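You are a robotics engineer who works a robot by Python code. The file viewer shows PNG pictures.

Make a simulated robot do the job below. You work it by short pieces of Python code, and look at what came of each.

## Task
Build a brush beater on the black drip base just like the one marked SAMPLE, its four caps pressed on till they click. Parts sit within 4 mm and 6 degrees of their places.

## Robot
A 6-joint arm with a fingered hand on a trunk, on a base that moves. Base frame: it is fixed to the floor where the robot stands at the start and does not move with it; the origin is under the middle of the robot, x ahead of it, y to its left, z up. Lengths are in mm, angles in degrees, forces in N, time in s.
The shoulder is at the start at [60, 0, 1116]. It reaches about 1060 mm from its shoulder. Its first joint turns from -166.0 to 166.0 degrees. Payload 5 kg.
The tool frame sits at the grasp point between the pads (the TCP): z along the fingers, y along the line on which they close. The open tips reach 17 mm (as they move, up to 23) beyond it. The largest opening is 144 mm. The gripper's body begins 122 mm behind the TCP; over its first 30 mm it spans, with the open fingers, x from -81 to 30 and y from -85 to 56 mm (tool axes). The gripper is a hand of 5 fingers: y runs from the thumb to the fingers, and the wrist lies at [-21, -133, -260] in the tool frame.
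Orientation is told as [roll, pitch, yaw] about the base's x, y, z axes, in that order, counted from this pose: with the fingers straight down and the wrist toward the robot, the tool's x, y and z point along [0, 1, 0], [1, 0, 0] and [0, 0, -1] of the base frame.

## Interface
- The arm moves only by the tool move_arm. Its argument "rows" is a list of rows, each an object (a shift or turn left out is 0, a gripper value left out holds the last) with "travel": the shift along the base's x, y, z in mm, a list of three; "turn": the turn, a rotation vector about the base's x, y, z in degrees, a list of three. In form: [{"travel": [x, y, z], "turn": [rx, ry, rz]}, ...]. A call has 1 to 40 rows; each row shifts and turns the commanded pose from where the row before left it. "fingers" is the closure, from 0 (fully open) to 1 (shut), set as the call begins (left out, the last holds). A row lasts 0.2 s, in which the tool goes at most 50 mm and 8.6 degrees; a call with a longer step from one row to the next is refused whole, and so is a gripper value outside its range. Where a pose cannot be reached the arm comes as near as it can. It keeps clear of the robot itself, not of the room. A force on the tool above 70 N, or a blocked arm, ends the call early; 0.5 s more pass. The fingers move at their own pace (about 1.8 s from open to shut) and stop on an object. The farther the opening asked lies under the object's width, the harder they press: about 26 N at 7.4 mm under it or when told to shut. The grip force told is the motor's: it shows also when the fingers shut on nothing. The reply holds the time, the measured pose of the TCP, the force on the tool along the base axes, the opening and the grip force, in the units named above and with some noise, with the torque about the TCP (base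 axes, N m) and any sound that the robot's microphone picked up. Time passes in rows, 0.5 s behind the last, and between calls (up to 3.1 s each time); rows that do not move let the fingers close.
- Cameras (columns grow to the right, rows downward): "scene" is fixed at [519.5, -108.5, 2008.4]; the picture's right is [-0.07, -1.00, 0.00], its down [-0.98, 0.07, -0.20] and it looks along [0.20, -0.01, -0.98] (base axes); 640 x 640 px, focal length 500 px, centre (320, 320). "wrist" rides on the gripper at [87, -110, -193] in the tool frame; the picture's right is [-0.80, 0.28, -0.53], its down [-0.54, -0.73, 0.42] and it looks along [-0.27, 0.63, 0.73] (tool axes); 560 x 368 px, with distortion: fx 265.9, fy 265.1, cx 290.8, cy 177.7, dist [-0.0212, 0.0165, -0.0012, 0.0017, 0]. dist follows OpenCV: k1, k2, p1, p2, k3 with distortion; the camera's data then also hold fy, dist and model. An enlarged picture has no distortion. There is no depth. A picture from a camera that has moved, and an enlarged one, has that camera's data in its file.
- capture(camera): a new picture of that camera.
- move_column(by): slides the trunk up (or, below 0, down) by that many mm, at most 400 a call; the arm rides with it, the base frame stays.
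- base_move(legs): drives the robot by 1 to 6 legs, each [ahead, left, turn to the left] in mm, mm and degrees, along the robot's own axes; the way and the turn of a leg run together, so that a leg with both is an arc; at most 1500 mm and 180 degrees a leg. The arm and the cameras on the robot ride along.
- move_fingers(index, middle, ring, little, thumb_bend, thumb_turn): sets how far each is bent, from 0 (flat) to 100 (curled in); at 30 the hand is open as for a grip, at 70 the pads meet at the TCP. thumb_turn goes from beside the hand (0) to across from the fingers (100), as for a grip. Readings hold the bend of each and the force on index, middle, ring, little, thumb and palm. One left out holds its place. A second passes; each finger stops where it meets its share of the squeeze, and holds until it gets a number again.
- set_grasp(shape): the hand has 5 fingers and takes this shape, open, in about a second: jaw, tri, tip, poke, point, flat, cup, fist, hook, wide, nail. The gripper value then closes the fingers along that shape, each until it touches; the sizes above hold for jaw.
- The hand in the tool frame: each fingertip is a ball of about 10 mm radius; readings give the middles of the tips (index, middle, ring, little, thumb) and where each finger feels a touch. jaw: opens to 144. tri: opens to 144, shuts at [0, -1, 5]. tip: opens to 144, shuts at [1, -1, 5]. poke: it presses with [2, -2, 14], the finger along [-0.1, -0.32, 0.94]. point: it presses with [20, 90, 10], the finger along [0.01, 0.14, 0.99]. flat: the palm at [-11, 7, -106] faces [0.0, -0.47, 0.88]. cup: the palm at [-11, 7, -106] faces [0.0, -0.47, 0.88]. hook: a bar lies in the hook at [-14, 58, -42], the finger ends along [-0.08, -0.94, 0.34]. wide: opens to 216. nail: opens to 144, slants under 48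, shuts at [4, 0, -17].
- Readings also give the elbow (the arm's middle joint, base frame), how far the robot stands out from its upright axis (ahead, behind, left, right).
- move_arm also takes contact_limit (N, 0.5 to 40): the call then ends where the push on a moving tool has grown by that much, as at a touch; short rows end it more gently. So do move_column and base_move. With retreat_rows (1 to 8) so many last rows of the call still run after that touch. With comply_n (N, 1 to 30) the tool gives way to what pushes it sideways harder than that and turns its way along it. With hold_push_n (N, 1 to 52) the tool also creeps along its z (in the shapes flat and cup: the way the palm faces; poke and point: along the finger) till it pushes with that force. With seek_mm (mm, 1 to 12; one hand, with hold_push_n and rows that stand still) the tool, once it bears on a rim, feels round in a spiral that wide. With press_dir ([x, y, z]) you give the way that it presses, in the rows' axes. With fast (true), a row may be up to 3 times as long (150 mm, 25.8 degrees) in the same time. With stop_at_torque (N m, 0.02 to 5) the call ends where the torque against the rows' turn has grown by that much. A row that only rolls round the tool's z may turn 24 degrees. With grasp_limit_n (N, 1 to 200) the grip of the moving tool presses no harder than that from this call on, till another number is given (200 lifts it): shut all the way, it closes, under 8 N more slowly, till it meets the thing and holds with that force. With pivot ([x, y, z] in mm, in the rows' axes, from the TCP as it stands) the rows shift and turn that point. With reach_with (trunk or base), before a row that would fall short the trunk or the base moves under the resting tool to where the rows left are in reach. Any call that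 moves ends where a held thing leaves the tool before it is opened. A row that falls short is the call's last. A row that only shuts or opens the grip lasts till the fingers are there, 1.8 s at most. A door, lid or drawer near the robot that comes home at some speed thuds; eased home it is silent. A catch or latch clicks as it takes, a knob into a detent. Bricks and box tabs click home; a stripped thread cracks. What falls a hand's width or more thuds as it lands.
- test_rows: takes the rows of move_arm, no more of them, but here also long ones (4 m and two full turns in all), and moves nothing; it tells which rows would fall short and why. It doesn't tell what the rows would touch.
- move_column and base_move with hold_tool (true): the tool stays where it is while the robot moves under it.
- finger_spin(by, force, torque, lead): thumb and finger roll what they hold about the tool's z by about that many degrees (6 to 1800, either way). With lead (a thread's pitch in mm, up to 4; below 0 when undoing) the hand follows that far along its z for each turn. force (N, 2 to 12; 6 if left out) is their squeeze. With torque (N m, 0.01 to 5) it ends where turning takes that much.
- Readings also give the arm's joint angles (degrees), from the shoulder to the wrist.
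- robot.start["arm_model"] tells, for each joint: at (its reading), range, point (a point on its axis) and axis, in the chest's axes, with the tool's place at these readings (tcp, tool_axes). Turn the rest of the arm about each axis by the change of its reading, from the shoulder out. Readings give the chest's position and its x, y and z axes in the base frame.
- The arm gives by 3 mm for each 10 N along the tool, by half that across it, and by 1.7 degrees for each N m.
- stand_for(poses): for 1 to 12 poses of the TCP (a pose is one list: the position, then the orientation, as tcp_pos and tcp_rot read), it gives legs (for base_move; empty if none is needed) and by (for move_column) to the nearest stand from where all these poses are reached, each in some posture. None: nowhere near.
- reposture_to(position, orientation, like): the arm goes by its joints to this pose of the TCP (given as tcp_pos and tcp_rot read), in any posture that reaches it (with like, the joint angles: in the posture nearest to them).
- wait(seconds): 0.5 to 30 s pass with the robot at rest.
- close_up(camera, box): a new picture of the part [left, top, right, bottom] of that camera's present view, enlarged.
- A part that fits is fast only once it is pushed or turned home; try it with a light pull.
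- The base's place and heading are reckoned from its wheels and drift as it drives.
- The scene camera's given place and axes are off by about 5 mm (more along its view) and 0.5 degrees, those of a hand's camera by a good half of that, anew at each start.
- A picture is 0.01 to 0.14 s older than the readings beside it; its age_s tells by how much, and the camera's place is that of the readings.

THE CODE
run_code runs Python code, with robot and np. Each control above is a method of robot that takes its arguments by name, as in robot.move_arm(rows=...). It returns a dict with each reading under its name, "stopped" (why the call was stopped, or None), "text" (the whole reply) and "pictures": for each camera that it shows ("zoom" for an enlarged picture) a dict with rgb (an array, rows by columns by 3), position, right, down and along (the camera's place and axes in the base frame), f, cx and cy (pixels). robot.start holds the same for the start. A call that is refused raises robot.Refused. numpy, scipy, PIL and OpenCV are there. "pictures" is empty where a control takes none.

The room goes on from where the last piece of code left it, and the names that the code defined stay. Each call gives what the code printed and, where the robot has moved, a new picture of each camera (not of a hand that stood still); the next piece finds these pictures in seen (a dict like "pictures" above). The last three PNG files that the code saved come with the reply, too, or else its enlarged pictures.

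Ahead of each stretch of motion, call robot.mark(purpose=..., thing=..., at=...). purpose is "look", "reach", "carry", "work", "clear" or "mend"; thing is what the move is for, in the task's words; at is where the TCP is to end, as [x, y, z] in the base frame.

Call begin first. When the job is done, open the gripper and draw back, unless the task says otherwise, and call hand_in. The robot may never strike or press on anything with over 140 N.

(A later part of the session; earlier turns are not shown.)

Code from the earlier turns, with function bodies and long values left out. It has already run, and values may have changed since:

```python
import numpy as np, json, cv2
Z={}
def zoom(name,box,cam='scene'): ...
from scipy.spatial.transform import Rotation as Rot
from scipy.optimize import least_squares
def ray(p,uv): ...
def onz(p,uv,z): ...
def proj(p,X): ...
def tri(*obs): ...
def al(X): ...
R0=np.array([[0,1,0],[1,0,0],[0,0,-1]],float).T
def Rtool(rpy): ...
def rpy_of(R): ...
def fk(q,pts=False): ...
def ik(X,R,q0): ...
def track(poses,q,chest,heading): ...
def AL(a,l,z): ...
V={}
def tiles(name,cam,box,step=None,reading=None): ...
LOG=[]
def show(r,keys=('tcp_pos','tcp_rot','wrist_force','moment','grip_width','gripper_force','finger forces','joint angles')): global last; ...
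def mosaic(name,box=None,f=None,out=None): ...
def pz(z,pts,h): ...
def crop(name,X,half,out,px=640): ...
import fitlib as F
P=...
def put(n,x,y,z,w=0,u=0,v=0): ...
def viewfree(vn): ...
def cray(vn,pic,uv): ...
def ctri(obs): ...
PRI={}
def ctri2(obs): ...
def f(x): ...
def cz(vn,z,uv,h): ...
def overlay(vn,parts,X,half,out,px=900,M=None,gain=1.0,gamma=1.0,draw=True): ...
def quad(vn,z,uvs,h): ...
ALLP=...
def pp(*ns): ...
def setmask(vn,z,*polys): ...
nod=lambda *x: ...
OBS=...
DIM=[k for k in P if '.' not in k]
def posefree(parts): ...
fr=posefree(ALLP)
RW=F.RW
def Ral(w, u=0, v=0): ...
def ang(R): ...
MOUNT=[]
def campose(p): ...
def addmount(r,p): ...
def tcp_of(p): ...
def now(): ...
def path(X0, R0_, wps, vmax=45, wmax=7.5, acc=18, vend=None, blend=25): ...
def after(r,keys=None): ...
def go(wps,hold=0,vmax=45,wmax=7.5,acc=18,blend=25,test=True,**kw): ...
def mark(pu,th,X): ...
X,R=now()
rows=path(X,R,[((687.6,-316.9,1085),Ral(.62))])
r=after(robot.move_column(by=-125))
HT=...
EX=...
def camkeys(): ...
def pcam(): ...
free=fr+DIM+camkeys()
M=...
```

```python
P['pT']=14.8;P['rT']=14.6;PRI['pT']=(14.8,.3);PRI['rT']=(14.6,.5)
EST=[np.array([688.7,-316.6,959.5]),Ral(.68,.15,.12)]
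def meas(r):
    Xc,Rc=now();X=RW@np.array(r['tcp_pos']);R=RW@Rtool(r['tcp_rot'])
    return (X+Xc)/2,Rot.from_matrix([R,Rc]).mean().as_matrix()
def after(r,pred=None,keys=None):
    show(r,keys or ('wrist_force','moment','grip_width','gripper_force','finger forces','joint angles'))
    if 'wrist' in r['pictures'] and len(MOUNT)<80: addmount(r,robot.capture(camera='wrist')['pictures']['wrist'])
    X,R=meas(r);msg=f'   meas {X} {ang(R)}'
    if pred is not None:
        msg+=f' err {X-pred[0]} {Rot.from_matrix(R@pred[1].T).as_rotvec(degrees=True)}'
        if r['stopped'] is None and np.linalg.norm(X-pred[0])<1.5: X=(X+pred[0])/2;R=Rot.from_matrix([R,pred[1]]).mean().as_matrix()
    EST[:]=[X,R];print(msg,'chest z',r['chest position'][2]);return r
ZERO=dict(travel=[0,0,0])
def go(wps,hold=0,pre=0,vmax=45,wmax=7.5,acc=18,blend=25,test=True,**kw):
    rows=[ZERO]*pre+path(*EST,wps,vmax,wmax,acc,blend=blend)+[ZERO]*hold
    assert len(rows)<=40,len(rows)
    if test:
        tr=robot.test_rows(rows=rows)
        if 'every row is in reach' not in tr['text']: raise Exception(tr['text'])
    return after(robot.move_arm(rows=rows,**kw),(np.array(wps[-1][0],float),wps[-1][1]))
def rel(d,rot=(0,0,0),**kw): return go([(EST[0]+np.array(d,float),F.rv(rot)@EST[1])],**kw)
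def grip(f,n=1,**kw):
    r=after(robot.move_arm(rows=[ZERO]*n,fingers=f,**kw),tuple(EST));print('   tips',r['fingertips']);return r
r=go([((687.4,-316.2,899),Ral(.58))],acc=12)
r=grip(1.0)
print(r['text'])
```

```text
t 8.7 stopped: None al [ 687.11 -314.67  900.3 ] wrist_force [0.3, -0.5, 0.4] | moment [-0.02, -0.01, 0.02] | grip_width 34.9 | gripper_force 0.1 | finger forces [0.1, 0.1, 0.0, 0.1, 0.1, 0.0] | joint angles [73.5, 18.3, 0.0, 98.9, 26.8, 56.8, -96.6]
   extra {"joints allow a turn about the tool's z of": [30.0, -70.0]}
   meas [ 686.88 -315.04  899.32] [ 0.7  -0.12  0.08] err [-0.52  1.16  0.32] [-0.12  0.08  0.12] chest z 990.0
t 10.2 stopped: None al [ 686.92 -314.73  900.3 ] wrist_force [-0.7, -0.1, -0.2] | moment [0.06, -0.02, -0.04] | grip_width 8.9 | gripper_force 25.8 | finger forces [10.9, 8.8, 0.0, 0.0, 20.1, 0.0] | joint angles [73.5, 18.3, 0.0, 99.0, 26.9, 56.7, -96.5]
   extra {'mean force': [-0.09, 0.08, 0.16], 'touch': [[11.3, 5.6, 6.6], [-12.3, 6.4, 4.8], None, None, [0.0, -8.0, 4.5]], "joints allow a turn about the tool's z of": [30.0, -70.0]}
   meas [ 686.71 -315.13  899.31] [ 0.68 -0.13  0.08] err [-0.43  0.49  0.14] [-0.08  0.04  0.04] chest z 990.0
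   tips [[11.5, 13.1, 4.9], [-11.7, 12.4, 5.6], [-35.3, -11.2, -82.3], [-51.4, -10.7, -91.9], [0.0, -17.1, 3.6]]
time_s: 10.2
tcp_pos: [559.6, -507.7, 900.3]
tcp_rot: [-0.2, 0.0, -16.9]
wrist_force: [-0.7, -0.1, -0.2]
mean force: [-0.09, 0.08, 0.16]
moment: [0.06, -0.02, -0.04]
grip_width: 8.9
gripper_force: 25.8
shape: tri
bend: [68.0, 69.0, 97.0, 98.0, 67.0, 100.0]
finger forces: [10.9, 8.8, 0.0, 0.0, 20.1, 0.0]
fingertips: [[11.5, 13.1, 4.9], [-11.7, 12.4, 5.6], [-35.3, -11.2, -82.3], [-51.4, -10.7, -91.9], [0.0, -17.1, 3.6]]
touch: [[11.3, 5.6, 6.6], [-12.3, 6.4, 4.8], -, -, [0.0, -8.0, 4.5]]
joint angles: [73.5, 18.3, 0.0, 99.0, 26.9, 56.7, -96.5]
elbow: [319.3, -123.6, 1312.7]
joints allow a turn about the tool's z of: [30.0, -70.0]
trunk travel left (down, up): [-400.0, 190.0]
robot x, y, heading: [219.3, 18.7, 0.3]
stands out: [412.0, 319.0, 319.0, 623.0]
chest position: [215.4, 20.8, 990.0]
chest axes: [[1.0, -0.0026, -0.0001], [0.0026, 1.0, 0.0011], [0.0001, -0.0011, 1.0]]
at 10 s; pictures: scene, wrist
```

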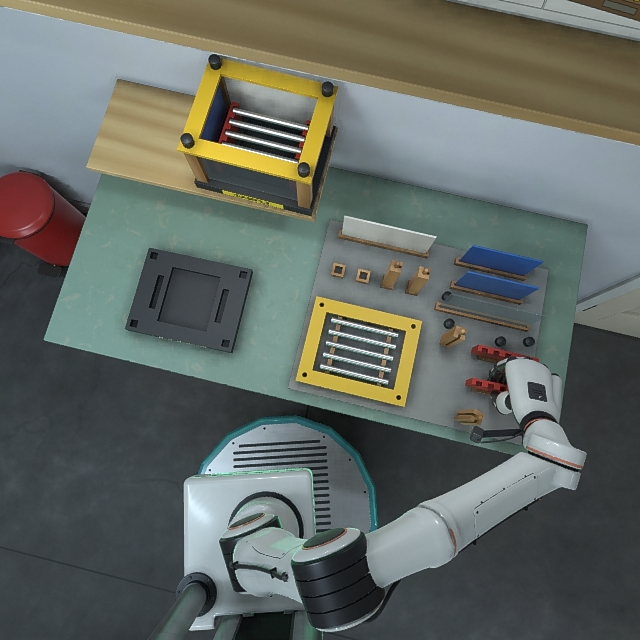

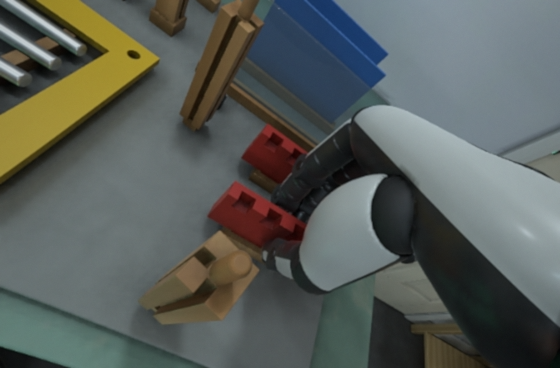

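```python
tiles('W4','wrist',[60,0,400,330])
def basept(x,y,z=0):
    R,t=F.pose(P,'base');return t+R@np.array([x,y,z],float)
s=basept(0,P['bsy']);print(s)
mark('carry','first red rack',(s[0],s[1],885))
X=EST[0];wb=P['base.w']
r=go([(X+[0,0,175],EST[1]),((690,-120,1078),Ral(15)),((s[0],s[1]-30,1010),Ral(90+wb)),((s[0],s[1],930),Ral(90+wb))],acc=10,blend=45,hold=1)
print(r['fingertips'])
```

```text
[717.35 491.98 867.98]
t 17.0 stopped: None al [718.86 492.73 931.5 ] wrist_force [-1.1, 0.2, -0.6] | moment [0.0, -0.02, 0.0] | grip_width 8.1 | gripper_force 26.1 | finger forces [13.1, 10.4, 0.0, 0.0, 23.5, 0.0] | joint angles [-10.2, 19.0, 0.0, 93.4, 22.5, 66.3, -102.1]
   extra {'touch': [[12.1, 5.0, 4.1], [-13.0, 6.3, 5.5], None, None, [0.2, -8.5, 4.6]], "joints allow a turn about the tool's z of": [40.0, -60.0]}
   meas [718.99 492.79 930.95] [91.79  0.12 -0.34] err [1.65 0.81 0.95] [ 0.12 -0.34  0.02] chest z 989.8
[[13.4, 11.6, 5.8], [-13.8, 12.7, 5.1], [-36.3, -5.9, -93.0], [-52.6, -7.8, -100.3], [0.0, -16.2, 3.9]]
at 17 s; pictures: scene, wrist, 201_zoom.png, 202_zoom.png, 203_zoom.png
```

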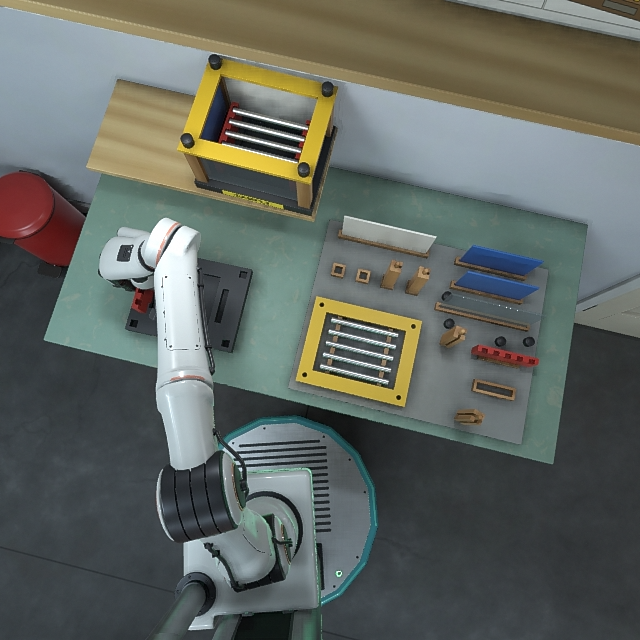

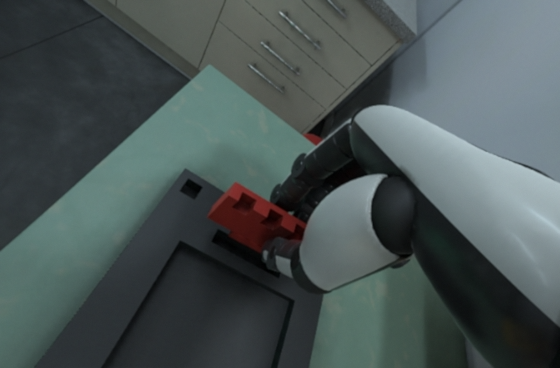

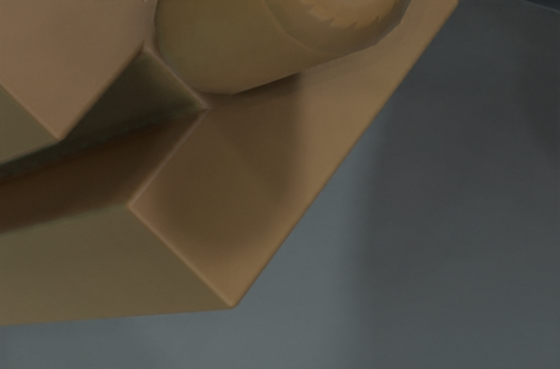

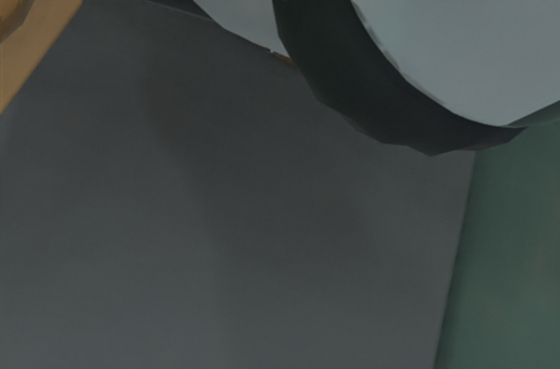

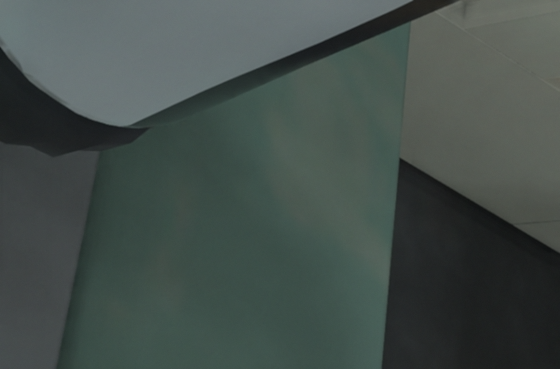

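```python
tiles('W5','wrist',[40,150,340,368]);tiles('S5','scene',[115,250,215,350]);tiles('S5','scene',[165,255,265,360])
mosaic('W5',out='m5');mosaic('W4',out='m4');mosaic('S5',out='ms5');
```

```text
at 17 s; pictures: m5.png, m4.png, ms5.png
```

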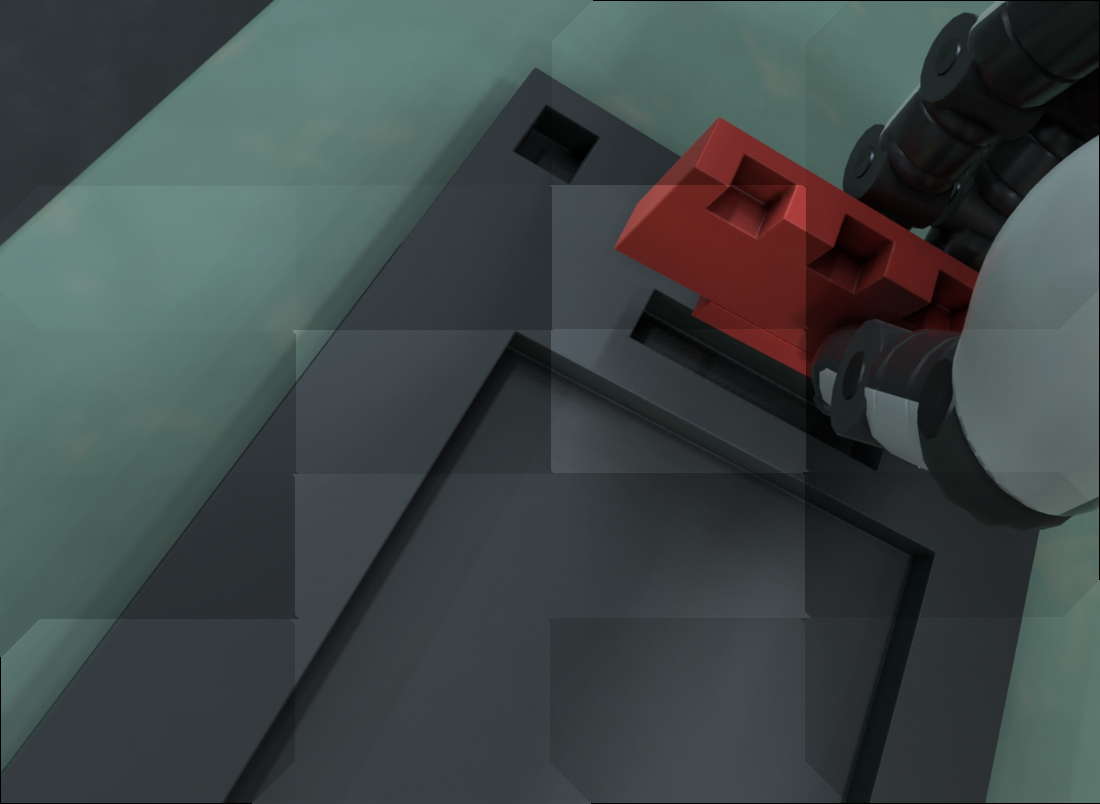

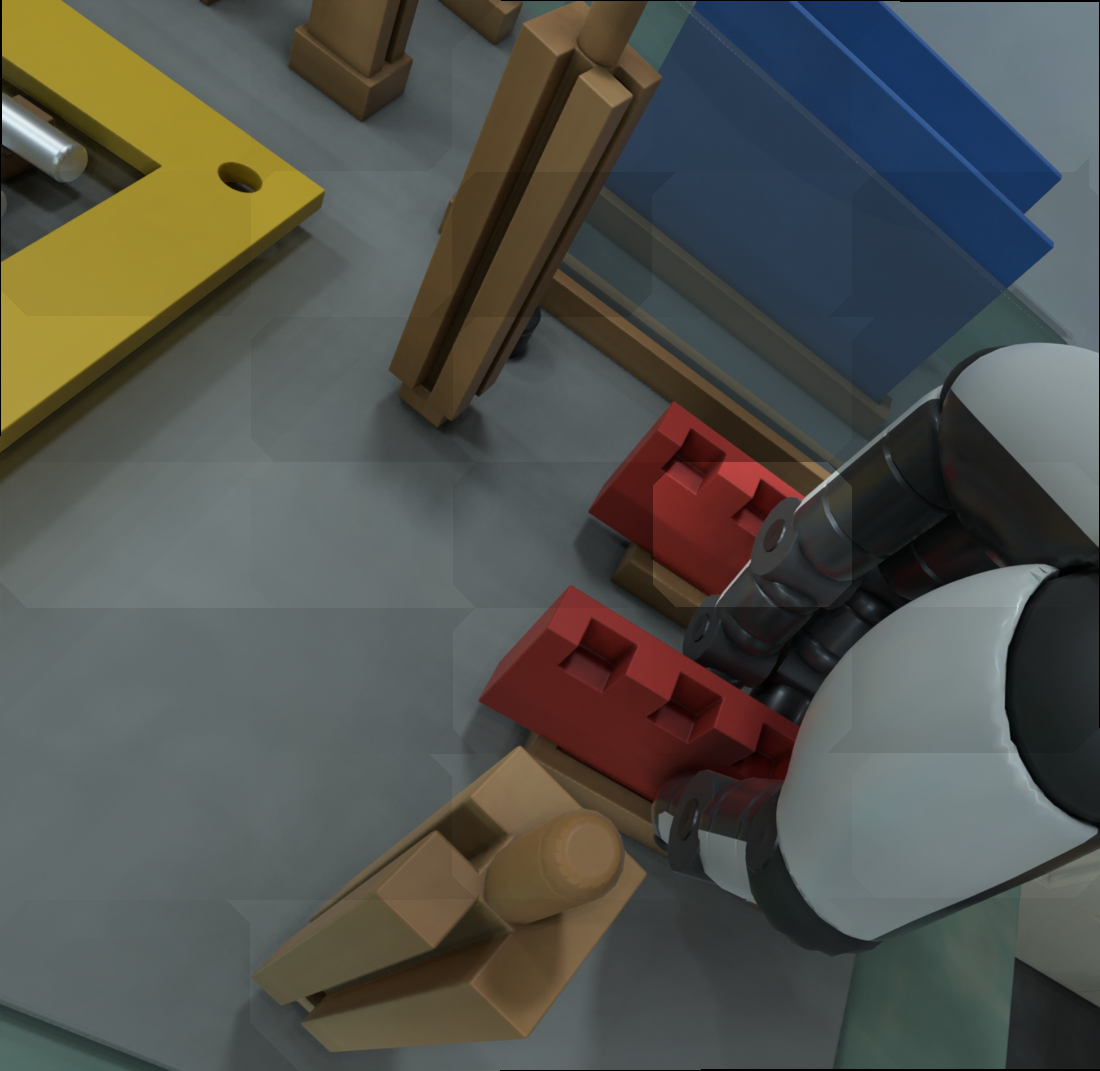

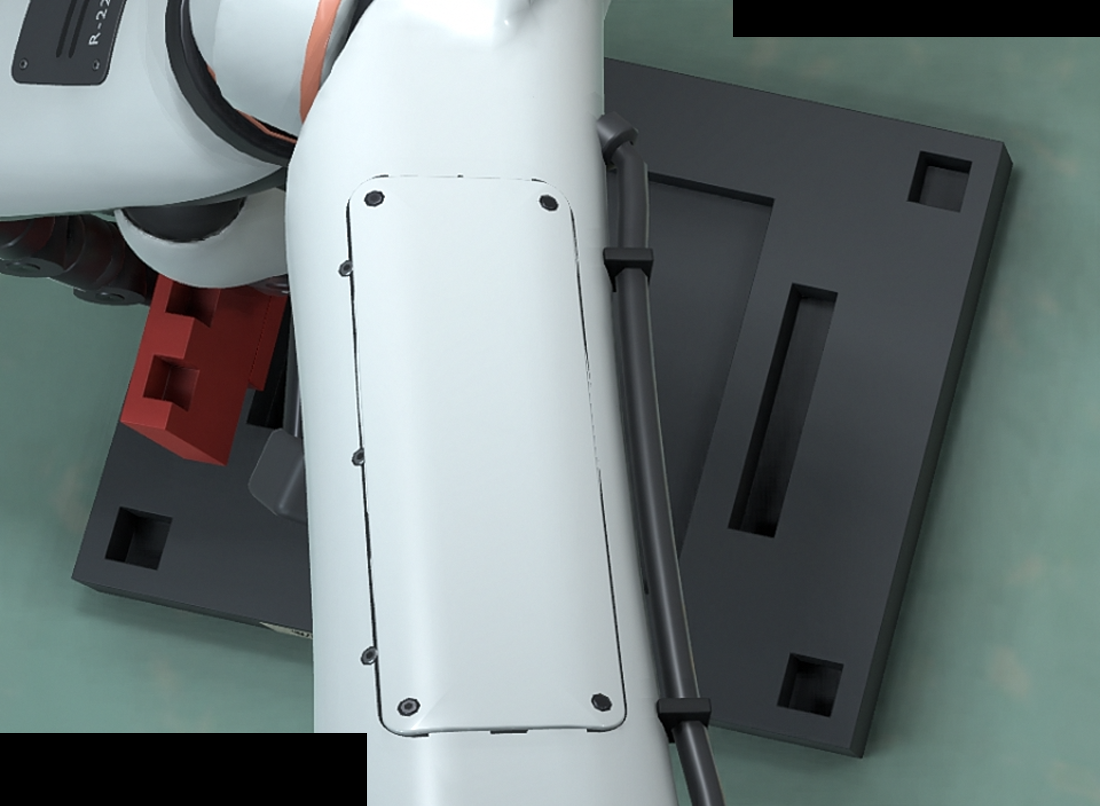

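```python
HG=[(685,615),(720,585),(750,560),(770,500),(800,490),(930,385),(985,340),(1700,330),(1700,1500),(1100,1500),(1100,835),(860,960),(760,915),(650,850),(650,800),(700,768),(780,775),(800,722),(690,660)]
setmask('W4','m4',HG);V['W5']['mask']=V['W4']['mask']
setmask('S5','ms5',[(-500,-500),(610,-500),(610,105),(655,150),(660,400),(730,810),(312,810),(312,530),(245,510),(250,450),(288,425),(288,295),(150,275),(150,310),(-500,310)])
def setpose(n,R,t):
    w,u,v=ang(R@R0);put(n,*t,w,u,v)
def newview(vn,st=.6,sr=.08):
    viewfree(vn)
    for c in '012': PRI[vn+'.t'+c]=(0,st);PRI[vn+'.r'+c]=(0,sr)
    return [vn+'.'+a+c for a in 'tr' for c in '012']
def six(n,st=3,sr=3):
    for k in F.POSE: PRI[n+'.'+k]=(P[n+'.'+k],st if k in 'xyz' else sr)
    return [n+'.'+k for k in F.POSE]
put('H',718.99,491.3,947.7,91.8);put('H4',*[P['r1.'+k] for k in F.POSE])
OBS['W4']=dict(frame='frame',pB='postin',pC='post',pD='post',r2='rackin',H4='rackin',bl1='short',bl2='short')
o5={'W5':dict(base='base',H='rack'),'S5':dict(base='base',H='rack')}
k4=newview('W4',1,.15)+six('H4');k5=newview('W5',2,.3)+six('H')
for win in (4,3,2,1.2):
    M=F.measure(P,V,{**o5,'W4':OBS['W4']},win);F.solve(P,V,M,k4+k5,PRI,it=4,c=win)
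print(F.report(P,V,M));pcam();pp('H','H4')
OBS.update(o5)
for vn in ('W1','W2','W3','W4','W5'):
    for c in '012': PRI[vn+'.t'+c]=(0,.6);PRI[vn+'.r'+c]=(0,.08)
fr+=six('H')+six('H4');PRI['rH']=(51,1)
free=fr+DIM+camkeys()
for win in (1.5,1.0,.6):
    M=F.measure(P,V,OBS,win);sd=F.solve(P,V,M,free,PRI,it=4,c=win,extra=EX)
print(F.report(P,V,[m for m in M if m[0] in('W4','W5','S5')]));print({k:round(P[k],2) for k in DIM});pcam();pp('base','H','H4','r1','r2')
print({k:round(sd[k],2) for k in sd if k[:2] in('H.','W.') or k[:4]=='base'})
overlay('W5',OBS['W5'],(700,480,890),85,'o1',1000,M,1.5);overlay('S5',OBS['S5'],(680,490,900),70,'o2',800,M,1.3)
```

```text
W5/base:27,0.43 W5/H:71,0.49 S5/base:119,0.22 S5/H:8,2.39 W4/frame:31,0.27 W4/pB:17,0.43 W4/pC:92,0.33 W4/pD:89,0.60 W4/r2:48,0.43 W4/H4:63,0.39 W4/bl1:35,0.35 W4/bl2:20,0.07
S t [-6.82 -1.98  4.74] r [-0.303, 0.35, -0.588] 0.111
W t [-1.56 -1.9  -0.02] r [-0.075, 0.226, -0.014] 0.027
W0 t [-1.34 -1.72  0.23] r [0.034, 0.007, -0.102] 0
W1 t [ 0.16 -0.14 -0.07] r [-0.051, 0.021, 0.065] 0
W2 t [-0.45 -0.49  0.18] r [0.012, -0.001, -0.079] 0
W3 t [ 0.37  0.74 -0.51] r [-0.033, -0.029, 0.012] 0
W4 t [ 0.59 -0.15 -0.68] r [-0.083, -0.017, -0.019] 0
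W5 t [-2.82 -3.63  3.36] r [-0.225, -0.699, -0.113] 0
H [719.61 490.39 953.26  93.64  -0.89  -0.67]
H4 [ 688.82 -316.44  916.51    1.28   -0.03    2.3 ]
W4/frame:32,0.13 W4/pB:17,0.33 W4/pC:93,0.29 W4/pD:89,0.38 W4/r2:48,0.37 W4/H4:62,0.36 W4/bl1:35,0.37 W4/bl2:20,0.13 W5/base:27,0.59 W5/H:72,0.27 S5/base:119,0.16 S5/H:6,1.33
{'fX': 100.75, 'fY': 125.95, 'fix': 69.66, 'fiy': 94.91, 'ft': 7.75, 'hx': 83.7, 'hy': 108.92, 'fr': 5.77, 'bX': 100.93, 'bY': 125.9, 'bt': 23.92, 'brx': 66.73, 'bry': 58.84, 'bsy': 78.62, 'bsl': 40.88, 'bsw': 7.6, 'bh': 8.61, 'ps': 11.96, 'pg': 2.71, 'pL': 120.89, 'pH': 21.0, 'pr': 4.78, 'pt': 8.03, 'pT': 14.38, 'rt': 6.93, 'rY': 67.41, 'rH': 51.62, 'rw': 6.63, 'rd': 8.98, 'rP': 26.21, 'rn': 13.33, 'rtt': 6.08, 'rtY': 39.59, 'rT': 14.54, 'sY': 77.85, 'lY': 103.12, 'nt': 2.12, 'nH': 118.0, 'dr': 6.02, 'dY': 79.41, 'cr': 10.95, 'cH': 22.45, 'ce': 5.8, 'os': 14.77, 'oh': 8.94, 'oH': 15.85, 'tX': 205.0, 'tY': 260.0}
S t [-8.24 -1.55  2.38] r [-0.298, 0.366, -0.583] 0.092
W t [-1.75 -1.72 -1.19] r [-0.086, 0.239, -0.002] -0.023
W0 t [-1.86 -1.45  0.27] r [0.028, 0.005, -0.093] 0
W1 t [0.07 0.24 0.07] r [-0.056, 0.024, 0.078] 0
W2 t [-0.43 -0.53  0.27] r [0.005, -0.004, -0.07] 0
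W3 t [ 0.37  0.73 -0.64] r [-0.049, -0.027, 0.018] 0
W4 t [ 0.58 -0.19 -0.92] r [-0.091, -0.015, -0.014] 0
W5 t [ 0.08 -0.62  0.17] r [-0.027, -0.035, -0.019] 0
base [719.23 415.27 867.81   1.77   0.     0.  ]
H [720.18 493.34 949.76  93.63  -1.24   0.04]
H4 [ 688.11 -316.38  916.55    1.32    0.06    2.53]
r1 [ 686.37 -316.27  916.24    0.58    0.      0.  ]
r2 [ 761.96 -315.46  916.25    0.56    0.      0.  ]
{'base.x': 0.65, 'base.y': 0.65, 'base.z': 0.56, 'base.w': 0.07, 'H.x': 0.7, 'H.y': 0.67, 'H.z': 0.8, 'H.w': 0.14, 'H.u': 0.17, 'H.v': 0.12, 'W.t0': 0.59, 'W.r0': 0.05, 'W.t1': 0.52, 'W.r1': 0.04, 'W.t2': 0.59, 'W.r2': 0.06, 'W.f': 0.05}
at 17 s; pictures: o1.png, o2.png
```

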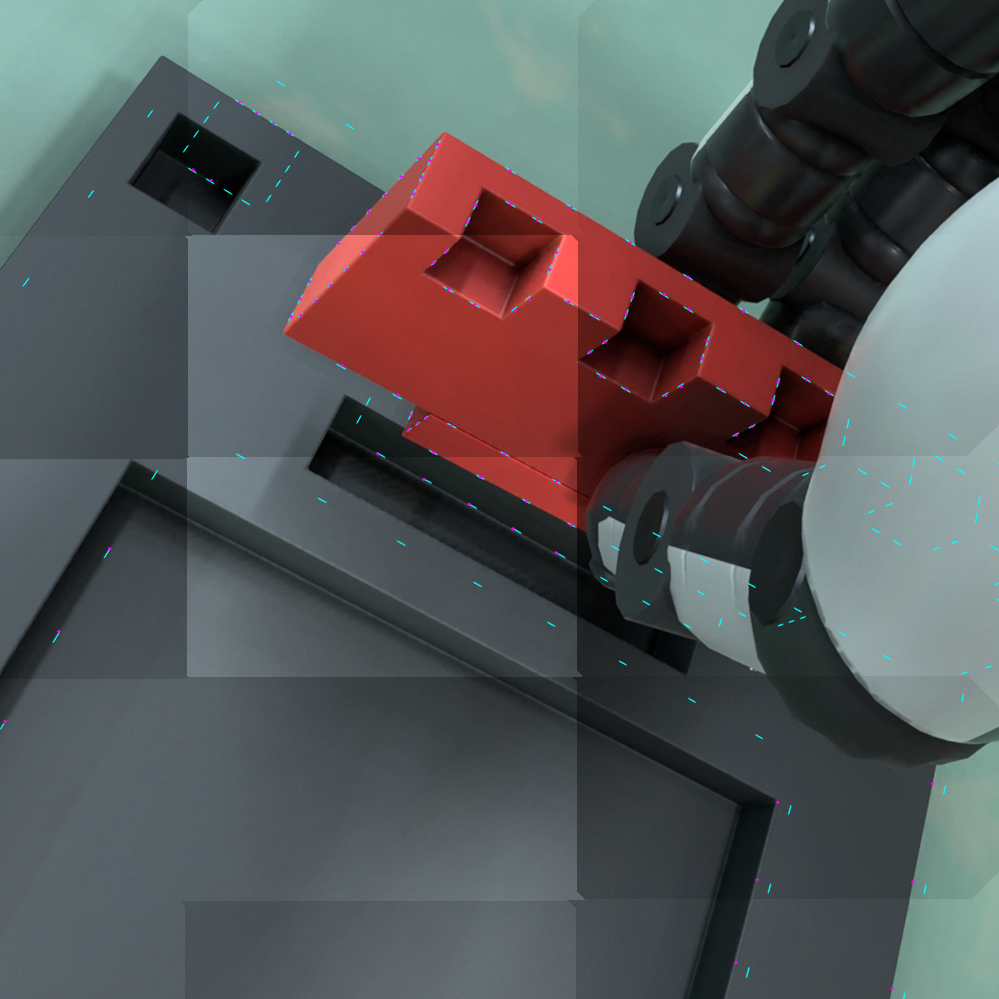

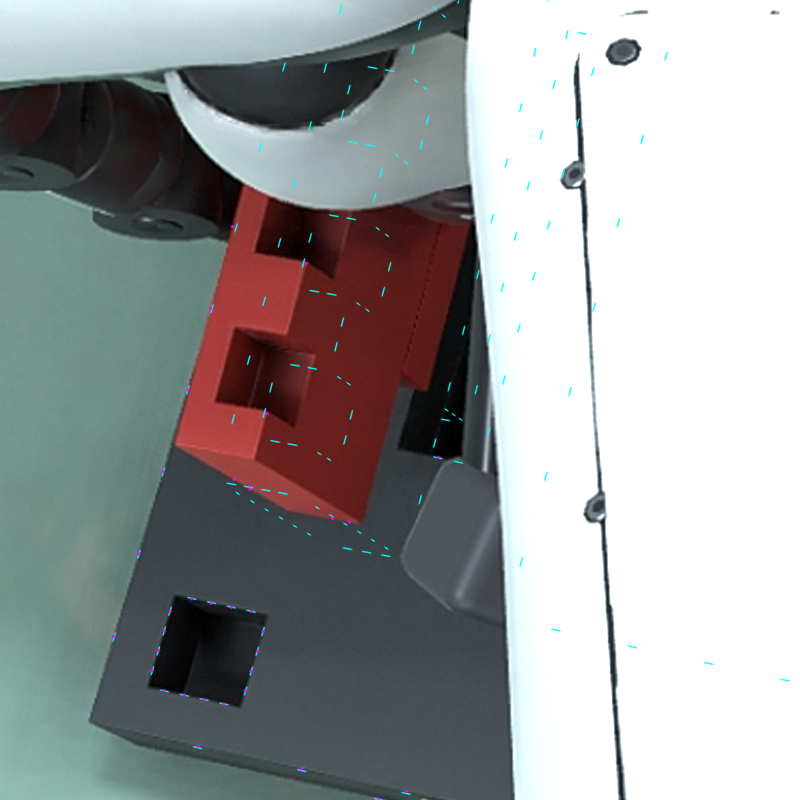

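```python
def pnp(vn,z,pairs,keys):
    q=Z[z];uv=np.array([p[1] for p in pairs],float);xn=(uv-[q['cx'],q['cy']])/q['f']
    def f(x):
        P.update(zip(keys,x));X=np.array([p[0]() if callable(p[0]) else p[0] for p in pairs]);return np.r_[((F.pn(F.camera(P,V,vn),X)[0]-xn)*q['f']).ravel(),(x-x0)*.02]
    x0=np.array([P[k] for k in keys]);s=least_squares(f,x0);e=f(s.x);print('pnp',s.x,np.abs(e).max())
p=P;Rc0,oc0,_=F.camera(P,V,'W5');RH,tH=F.pose(P,'H')
pnp('W5','o1',[(basept(-p['bX'],p['bY']),(162,56)),(basept(-p['hx']-p['bh'],p['hy']+p['bh']),(178,113)),(basept(-p['hx']+p['bh'],p['hy']+p['bh']),(260,162)),(basept(-p['hx']-p['bh'],p['hy']-p['bh']),(128,183)),
 (basept(-p['bsl'],p['bsy']+p['bsw']),(345,395)),(basept(-p['bsl'],p['bsy']-p['bsw']),(305,467)),(basept(p['bsl'],p['bsy']-p['bsw']),(688,673)),(basept(-p['brx'],p['bry']),(131,460)),(basept(p['brx'],p['bry']),(779,800))],k5[:6])
Rc1,oc1,_=F.camera(P,V,'W5');D=Rc1@Rc0.T;setpose('H',D@RH,oc1+D@(tH-oc0));pp('H')
for k in k5[:6]: PRI[k]=(0,20 if '.t' in k else 3)
six('H',10,5)
for win in (3,2,1.2,.7):
    M=F.measure(P,V,o5,win);F.solve(P,V,M,k5,PRI,it=4,c=win)
print(F.report(P,V,M));pcam();pp('H')
overlay('W5',OBS['W5'],(700,480,890),85,'o1',1000,M,1.5);overlay('S5',OBS['S5'],(680,490,900),70,'o2',800,M,1.3)
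```

```text
pnp [ 8.86 10.64  0.03 -0.46  0.9   0.09] 2.0448107236443973
H [725.87 503.43 947.33  93.75  -1.68   0.97]
W5/base:63,0.30 W5/H:72,0.22 S5/base:119,0.16 S5/H:55,0.14
S t [-8.24 -1.55  2.38] r [-0.298, 0.366, -0.583] 0.092
W t [-1.75 -1.72 -1.19] r [-0.086, 0.239, -0.002] -0.023
W0 t [-1.86 -1.45  0.27] r [0.028, 0.005, -0.093] 0
W1 t [0.07 0.24 0.07] r [-0.056, 0.024, 0.078] 0
W2 t [-0.43 -0.53  0.27] r [0.005, -0.004, -0.07] 0
W3 t [ 0.37  0.73 -0.64] r [-0.049, -0.027, 0.018] 0
W4 t [ 0.58 -0.19 -0.92] r [-0.091, -0.015, -0.014] 0
W5 t [ 4.6   8.73 -1.92] r [0.045, 0.019, -0.041] 0
H [724.6  502.93 947.66  93.6   -1.21   0.1 ]
at 17 s; pictures: o1.png, o2.png
```

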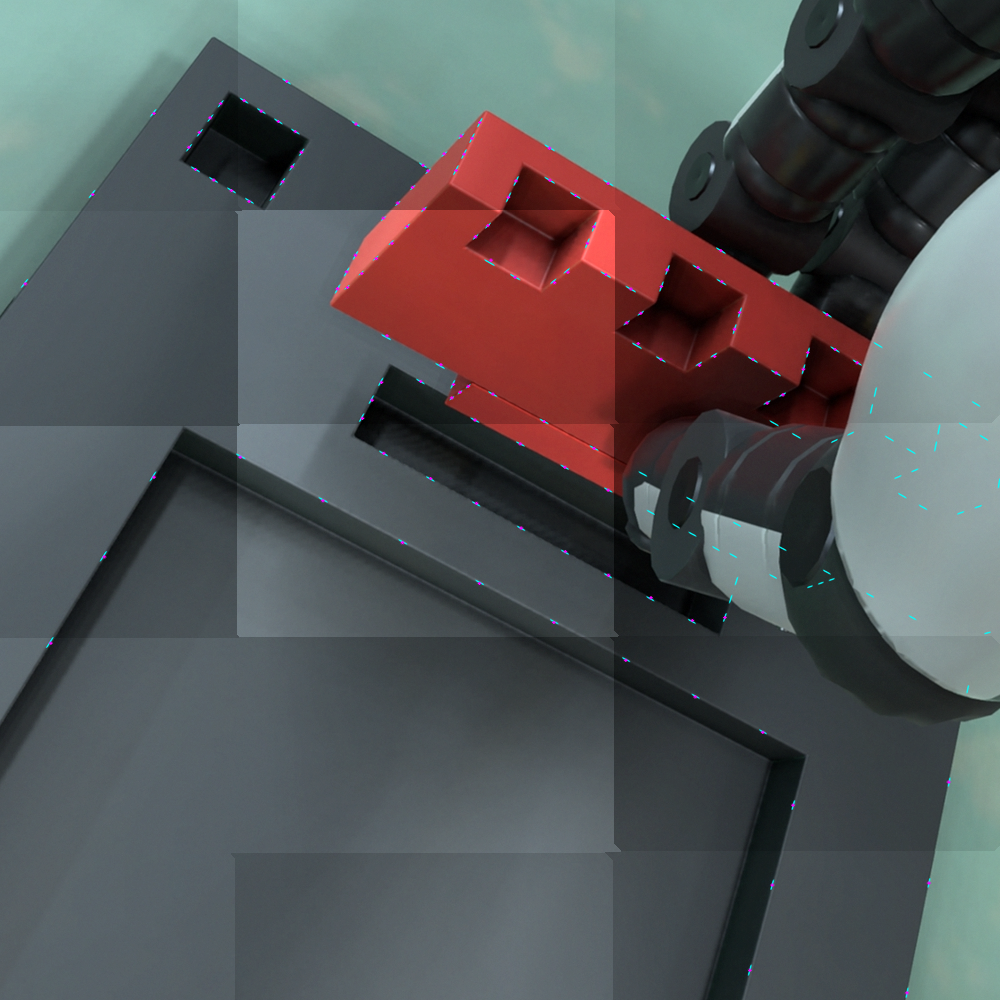

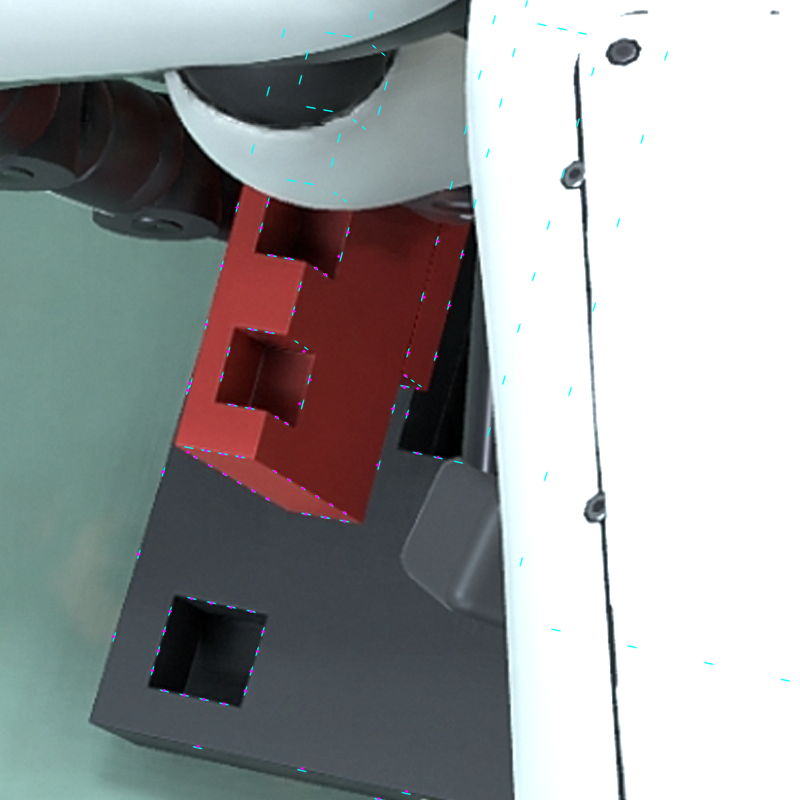

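```python
for c in '012': PRI['W5.t'+c]=(0,1.0);PRI['W5.r'+c]=(0,.08);PRI['W.t'+c]=(0,4);PRI['S.t'+c]=(0,10)
for k in fr: PRI[k]=(P[k],30 if k[-1] in 'xyz' else 5)
for k in DIM: PRI[k]=(P[k],2)
PRI['nH']=(118,.01)
for win in (1.0,.8,.6):
    M=F.measure(P,V,OBS,win);sd=F.solve(P,V,M,free,PRI,it=5,c=win,extra=EX)
print(F.report(P,V,[m for m in M if m[0] in('W4','W5','S5')]));print({k:round(P[k],2) for k in DIM});pcam();pp('base','H','H4','r1','r2')
print(np.median(np.abs(np.concatenate([F.resid(P,V,m) for m in M]))))
def tcp_true(vn):
    R,o,_=F.camera(P,V,vn);Rg,og=campose(V[vn]['tiles'][0])
    Rn=R@F.rv([P['W.r'+c] for c in '012']).T;on=o-Rn@np.array([P['W.t'+c] for c in '012'])
    return on+Rn@np.mean([m[0] for m in MOUNT],0),Rn@Rot.from_matrix([m[1] for m in MOUNT]).mean().as_matrix()
for vn,n in(('W4','H4'),('W5','H')):
    X,R=tcp_true(vn);RH,tH=F.pose(P,n);print(vn,X,ang(R),'part in tool',R.T@(tH-X),ang(RH@R0)-ang(R))
print(np.array([m[0] for m in MOUNT]))
```

```text
W4/frame:32,0.18 W4/pB:17,0.32 W4/pC:95,0.29 W4/pD:89,0.38 W4/r2:48,0.34 W4/H4:62,0.37 W4/bl1:35,0.32 W4/bl2:20,0.12 W5/base:63,0.21 W5/H:71,0.21 S5/base:119,0.15 S5/H:55,0.11
{'fX': 100.1, 'fY': 125.15, 'fix': 69.22, 'fiy': 94.31, 'ft': 7.72, 'hx': 83.17, 'hy': 108.21, 'fr': 5.73, 'bX': 100.3, 'bY': 125.1, 'bt': 23.78, 'brx': 66.32, 'bry': 58.32, 'bsy': 78.14, 'bsl': 40.58, 'bsw': 7.53, 'bh': 8.56, 'ps': 11.89, 'pg': 2.69, 'pL': 120.24, 'pH': 21.0, 'pr': 4.75, 'pt': 8.01, 'pT': 12.04, 'rt': 6.88, 'rY': 66.99, 'rH': 51.22, 'rw': 6.59, 'rd': 8.92, 'rP': 26.05, 'rn': 13.24, 'rtt': 6.23, 'rtY': 39.46, 'rT': 13.97, 'sY': 77.35, 'lY': 102.46, 'nt': 2.1, 'nH': 118.0, 'dr': 5.97, 'dY': 78.94, 'cr': 10.91, 'cH': 22.24, 'ce': 5.99, 'os': 14.68, 'oh': 8.88, 'oH': 15.75, 'tX': 205.0, 'tY': 260.0}
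S t [-2.21  0.42  7.24] r [-0.297, 0.37, -0.566] 0.093
W t [1.5 0.7 0.3] r [-0.103, 0.241, 0.018] -0.007
W0 t [-1.02 -1.26  0.06] r [0.02, 0.012, -0.088] 0
W1 t [-0.32 -0.18 -0.28] r [-0.061, 0.027, 0.08] 0
W2 t [-0.5  -0.47  0.23] r [-0.002, -0.002, -0.066] 0
W3 t [0.27 0.76 0.03] r [-0.05, -0.039, 0.025] 0
W4 t [ 0.5  -0.16  0.13] r [-0.095, -0.023, -0.008] 0
W5 t [ 0.2   0.31 -0.87] r [0.026, 0.023, -0.041] 0
base [718.59 406.83 869.99   1.75   0.     0.  ]
H [723.96 493.93 949.36  93.59  -1.29   0.11]
H4 [ 687.47 -320.12  918.31    1.31    0.07    2.57]
r1 [ 685.72 -320.01  918.02    0.57    0.      0.  ]
r2 [ 760.84 -319.23  918.03    0.54    0.      0.  ]
0.20630334103571402
W4 [ 687.07 -316.02  898.63] [ 0.66 -0.16  0.13] part in tool [ -4.16   0.31 -19.67] [0.64 0.23 2.44]
W5 [719.33 493.19 929.54] [91.74  0.05 -0.27] part in tool [ -4.75   0.62 -19.8 ] [ 1.85 -1.34  0.38]
[[ -2.77  50.52 233.74]
 [ -3.04  50.28 233.88]
 [ -2.99  50.3  233.91]]
at 17 s; pictures: none, as the robot has not moved
```

```python
def part_to(n,t,w,u=0,v=0,X=None):
    RH,tH=F.pose(P,n);Rt=F.rv((u,v,0))@F.rv((0,0,w));D=Rt@RH.T
    return np.array(t,float)+D@(EST[0]-tH),D@EST[1]
def carry_model(n,old):
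    RH,tH=F.pose(P,n);D=EST[1]@old[1].T;setpose(n,D@RH,EST[0]+D@(tH-old[0]))
import copy
NV=[5]
def keep(n):
    m=f'{n}_{NV[0]}'
    for k in F.POSE: P[m+'.'+k]=P[n+'.'+k]
    return m
OBS['W5']={'base':'base','H5':'rack'};OBS['S5']={'base':'base','H5':'rack'}
for k in F.POSE: P['H5.'+k]=P['H.'+k];PRI['H5.'+k]=PRI['H.'+k]
fr=[k.replace('H.','H5.') if k.startswith('H.') else k for k in fr]
def look(parts,held,wbox,sbox=None,wmask=None,smask=None,wins=(2.5,1.5,1.0,.6),static_s=None):
    NV[0]+=1;w=f'W{NV[0]}';s=f'S{NV[0]}'
    for b in (wbox if isinstance(wbox[0],(list,tuple)) else [wbox]): tiles(w,'wrist',b)
    if wmask is not None: V[w]['mask']=wmask
    o={w:parts};keys=newview(w,1.0,.1)
    if sbox:
        tiles(s,'scene',sbox);o[s]=parts
        if smask is not None: V[s]['mask']=smask
    for n in held: keys+=six(n,3,3)
    for win in wins:
        M=F.measure(P,V,o,win);sd=F.solve(P,V,M,keys,PRI,it=4,c=win)
    print(F.report(P,V,M));print(w,np.array([P[k] for k in keys[:6]]));
    for n in held: pp(n);print('  sd',np.array([sd[n+'.'+k] for k in F.POSE]))
    X,R=tcp_true(w);print('tcp by vision',X,ang(R),'est',EST[0],ang(EST[1]));EST[:]=[X,R]
    return w,s,M
EST[:]=tcp_true('W5');s=basept(0,P['bsy']);wb=P['base.w'];print(s)
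old=list(EST);r=go([part_to('H',s+[0,0,68.5],90+wb)],acc=8,hold=1);carry_model('H',old)
w,sn,M=look(dict(base='base',H='rack'),['H'],[100,150,340,330],[115,255,215,355],V['W4']['mask'],V['S5']['mask'])
overlay(w,dict(base='base',H='rack'),(700,480,890),75,'o1',900,M,1.5)
RH,tH=F.pose(P,'H');print('tenon-slot',tH+RH@[0,0,-65.2]-s)
```

```text
[716.2  484.94 869.99]
t 17.9 stopped: None al [711.87 484.01 918.7 ] wrist_force [0.2, -0.5, -0.3] | moment [0.01, -0.03, 0.01] | grip_width 8.1 | gripper_force 26.1 | finger forces [13.2, 10.4, 0.0, 0.1, 23.5, 0.1] | joint angles [-9.3, 17.1, 0.0, 98.3, 26.5, 62.7, -103.5]
   extra {'touch': [[13.3, 4.8, 4.8], [-12.7, 6.2, 4.5], None, None, [-0.2, -8.3, 4.2]], "joints allow a turn about the tool's z of": [40.0, -60.0]}
   meas [711.5  483.93 918.72] [89.89  1.39 -0.32] err [-0.09 -0.85  0.08] [ 0.07  0.1  -0.01] chest z 989.8
W6/base:47,0.26 W6/H:72,0.26 S6/base:30,0.22 S6/H:45,0.16
W6 [ 0.38 -0.17 -0.93  0.03 -0.   -0.02]
H [716.18 483.88 937.75  91.72   0.05   0.09]
  sd [0.07 0.16 0.26 0.11 0.1  0.08]
tcp by vision [711.55 483.75 917.87] [89.86  1.31 -0.34] est [711.55 484.36 918.68] [89.89  1.36 -0.37]
tenon-slot [-0.12 -1.01  2.56]
at 18 s; pictures: scene, wrist, o1.png
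```

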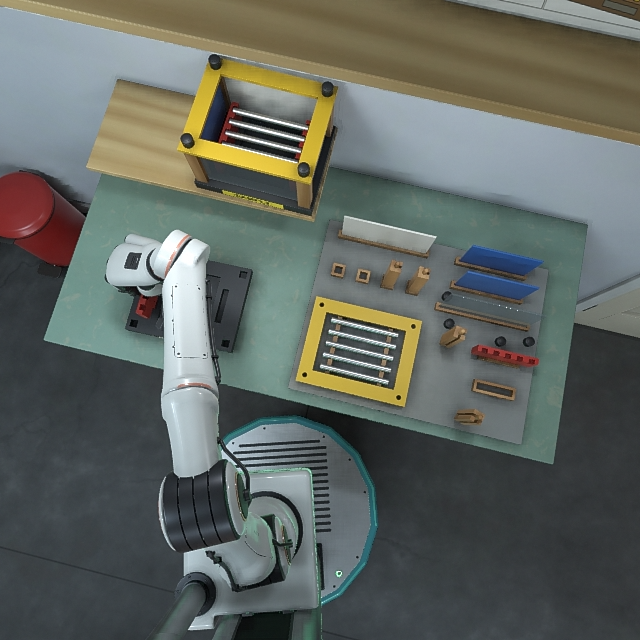

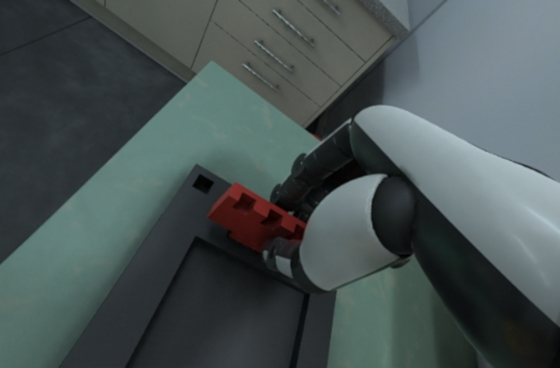

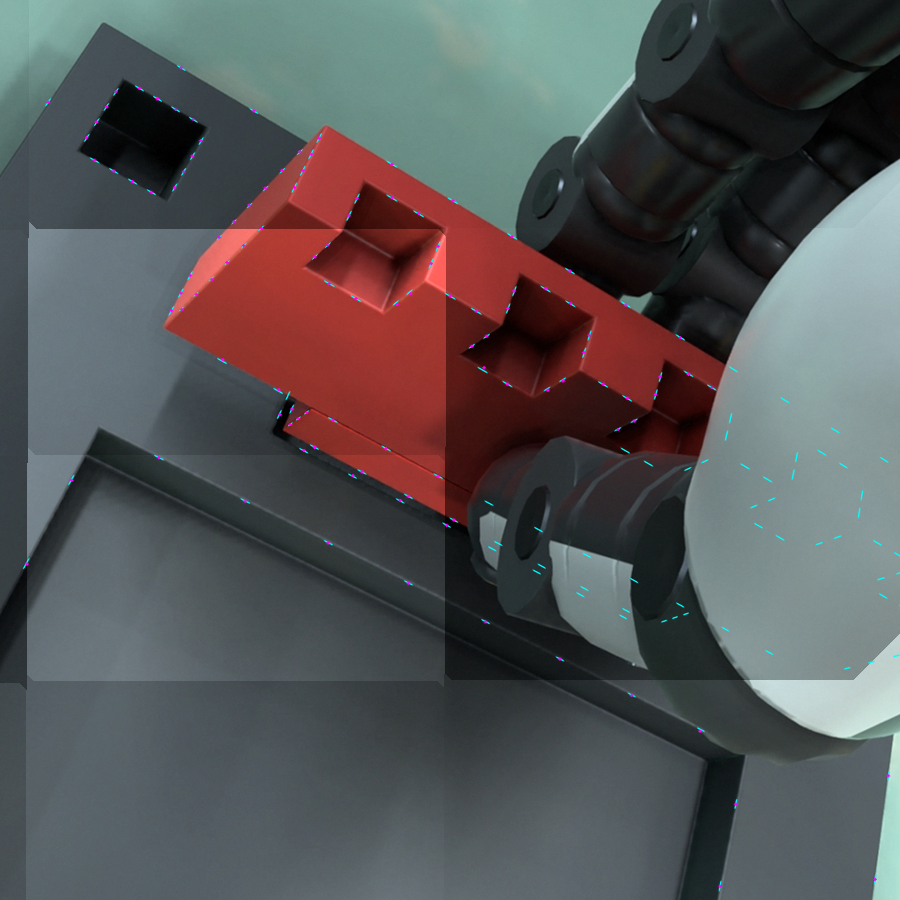

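```python
def row(d,rot=(0,0,0)): return dict(travel=(RW.T@np.array(d,float)).round(3).tolist(),turn=(RW.T@np.array(rot,float)).round(4).tolist())
def rows_go(ds,**kw):
    rows=[row(*d) if isinstance(d,tuple) else row(d) for d in ds];X,R=EST
    for d in ds:
        X=X+np.array(d[0] if isinstance(d,tuple) else d,float)
        if isinstance(d,tuple): R=F.rv(d[1])@R
    return after(robot.move_arm(rows=rows,**kw),(X,R))
old=list(EST)
r=rows_go([[.1,1.0,-.5],[0,0,-2],[0,0,-3],[0,0,-4],[0,0,-4],[0,0,-3],[0,0,-1.5],[0,0,-1]],contact_limit=6);carry_model('H',old);pp('H');print(r['text'][:300])
```

```text
t 19.7 stopped: None al [710.58 484.12 901.6 ] wrist_force [-0.8, 0.5, 2.2] | moment [0.03, 0.0, 0.01] | grip_width 7.6 | gripper_force 26.1 | finger forces [14.5, 10.4, 0.0, 0.0, 24.8, 0.1] | joint angles [-9.4, 18.2, 0.0, 99.3, 28.2, 60.8, -104.7]
   extra {'touch': [[13.5, 4.6, 6.5], [-12.4, 6.0, 4.6], None, None, [0.9, -9.2, 4.0]], "joints allow a turn about the tool's z of": [40.0, -60.0]}
   meas [711.17 484.44 901.11] [89.93  1.42 -0.28] err [-0.49 -0.31  2.25] [0.11 0.06 0.07] chest z 989.9
H [715.82 484.53 920.99  91.79   0.16   0.16]
time_s: 19.7
tcp_pos: [823.7, 246.6, 901.6]
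tcp_rot: [-0.3, -1.5, 72.3]
wrist_force: [-0.8, 0.5, 2.2]
moment: [0.03, 0.0, 0.01]
grip_width: 7.6
gripper_force: 26.1
shape: tri
bend: [69.0, 69.0, 100.0, 100.0, 67.0, 100.0]
finger forces: [14.5, 10.4, 0.0, 0.0, 24.8, 0.1]
fingertips: [[13.4, 11.6, 5.8]
at 20 s; pictures: scene, wrist
```

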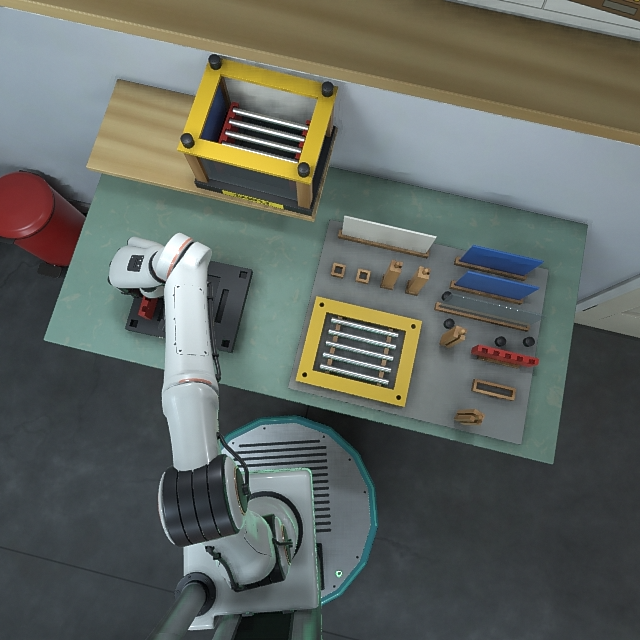

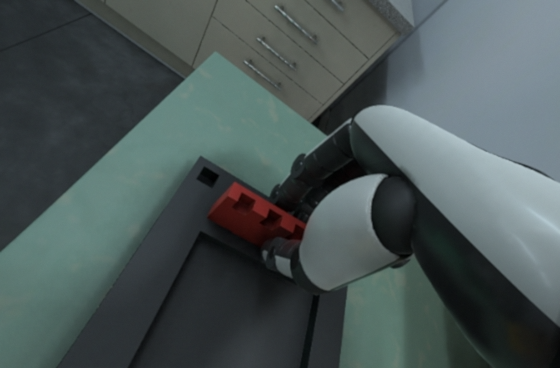

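```python
mark('clear','first red rack',EST[0]+[0,0,60])
r=grip(0.75)
put('rL',*basept(0,P['bsy'],P['rH']),90+wb)
g=np.array([P['r2.x'],P['r2.y'],899.])
mark('reach','second red rack',g)
X=EST[0]
r=go([(X+[0,0,75],EST[1]),((715,150,1050),Ral(45)),((g[0],-200,1065),Ral(5)),((g[0],g[1],1055),Ral(.55)),((g[0],g[1],945),Ral(.55))],acc=14,blend=50)
tray_parts=dict(frame='frame',pB='postin',pC='post',pD='post',r2='rackin',bl1='short',bl2='short')
w,sn,M=look(tray_parts,[],[100,0,380,300],None,V['W3']['mask'])
overlay(w,tray_parts,(780,-280,900),130,'o1',900,M)
tiles('S7','scene',[120,245,260,360]);M=F.measure(P,V,{'S7':dict(base='base',rL='rackin')},1.5);overlay('S7',dict(base='base',rL='rackin'),(720,430,880),140,'o2',900,M,1.3)
```

```text
t 21.4 stopped: None al [711.22 485.06 899.7 ] wrist_force [-1.0, -0.3, 0.0] | moment [0.01, 0.02, 0.02] | grip_width 36.1 | gripper_force 0.1 | finger forces [0.1, 0.1, 0.1, 0.1, 0.1, 0.0] | joint angles [-9.4, 18.4, 0.0, 99.4, 28.3, 60.6, -104.8]
   extra {'mean force': [0.25, 0.47, 1.02], "joints allow a turn about the tool's z of": [40.0, -60.0]}
   meas [711.29 484.27 899.17] [89.93  1.36 -0.27] err [ 0.12 -0.16 -1.94] [-0.06  0.01 -0.  ] chest z 989.8
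   tips [[12.8, 28.3, 5.7], [-12.8, 28.1, 5.2], [-36.8, -9.9, -79.7], [-52.3, -10.8, -91.0], [0.0, -29.8, 3.7]]
t 27.7 stopped: None al [ 761.41 -318.38  946.4 ] wrist_force [-0.3, 0.1, 0.2] | moment [0.03, 0.05, 0.0] | grip_width 36.1 | gripper_force 0.0 | finger forces [0.1, 0.0, 0.0, 0.0, 0.1, 0.0] | joint angles [67.7, 23.5, 0.0, 84.9, 19.8, 61.1, -85.1]
   extra {"joints allow a turn about the tool's z of": [160.0, -70.0]}
   meas [ 761.65 -319.14  946.41] [ 0.7   0.02 -0.01] err [0.81 0.09 1.41] [ 0.02 -0.01  0.15] chest z 989.8
W7/pB:43,0.31 W7/pC:97,0.36 W7/r2:71,0.20 W7/bl1:35,0.32 W7/bl2:36,0.22
W7 [-0.7   0.64 -1.79 -0.05 -0.04 -0.02]
tcp by vision [ 761.28 -319.49  944.77] [ 0.67 -0.    0.14] est [ 761.65 -319.14  946.41] [ 0.7   0.02 -0.01]
at 28 s; pictures: scene, wrist, o1.png, o2.png
```

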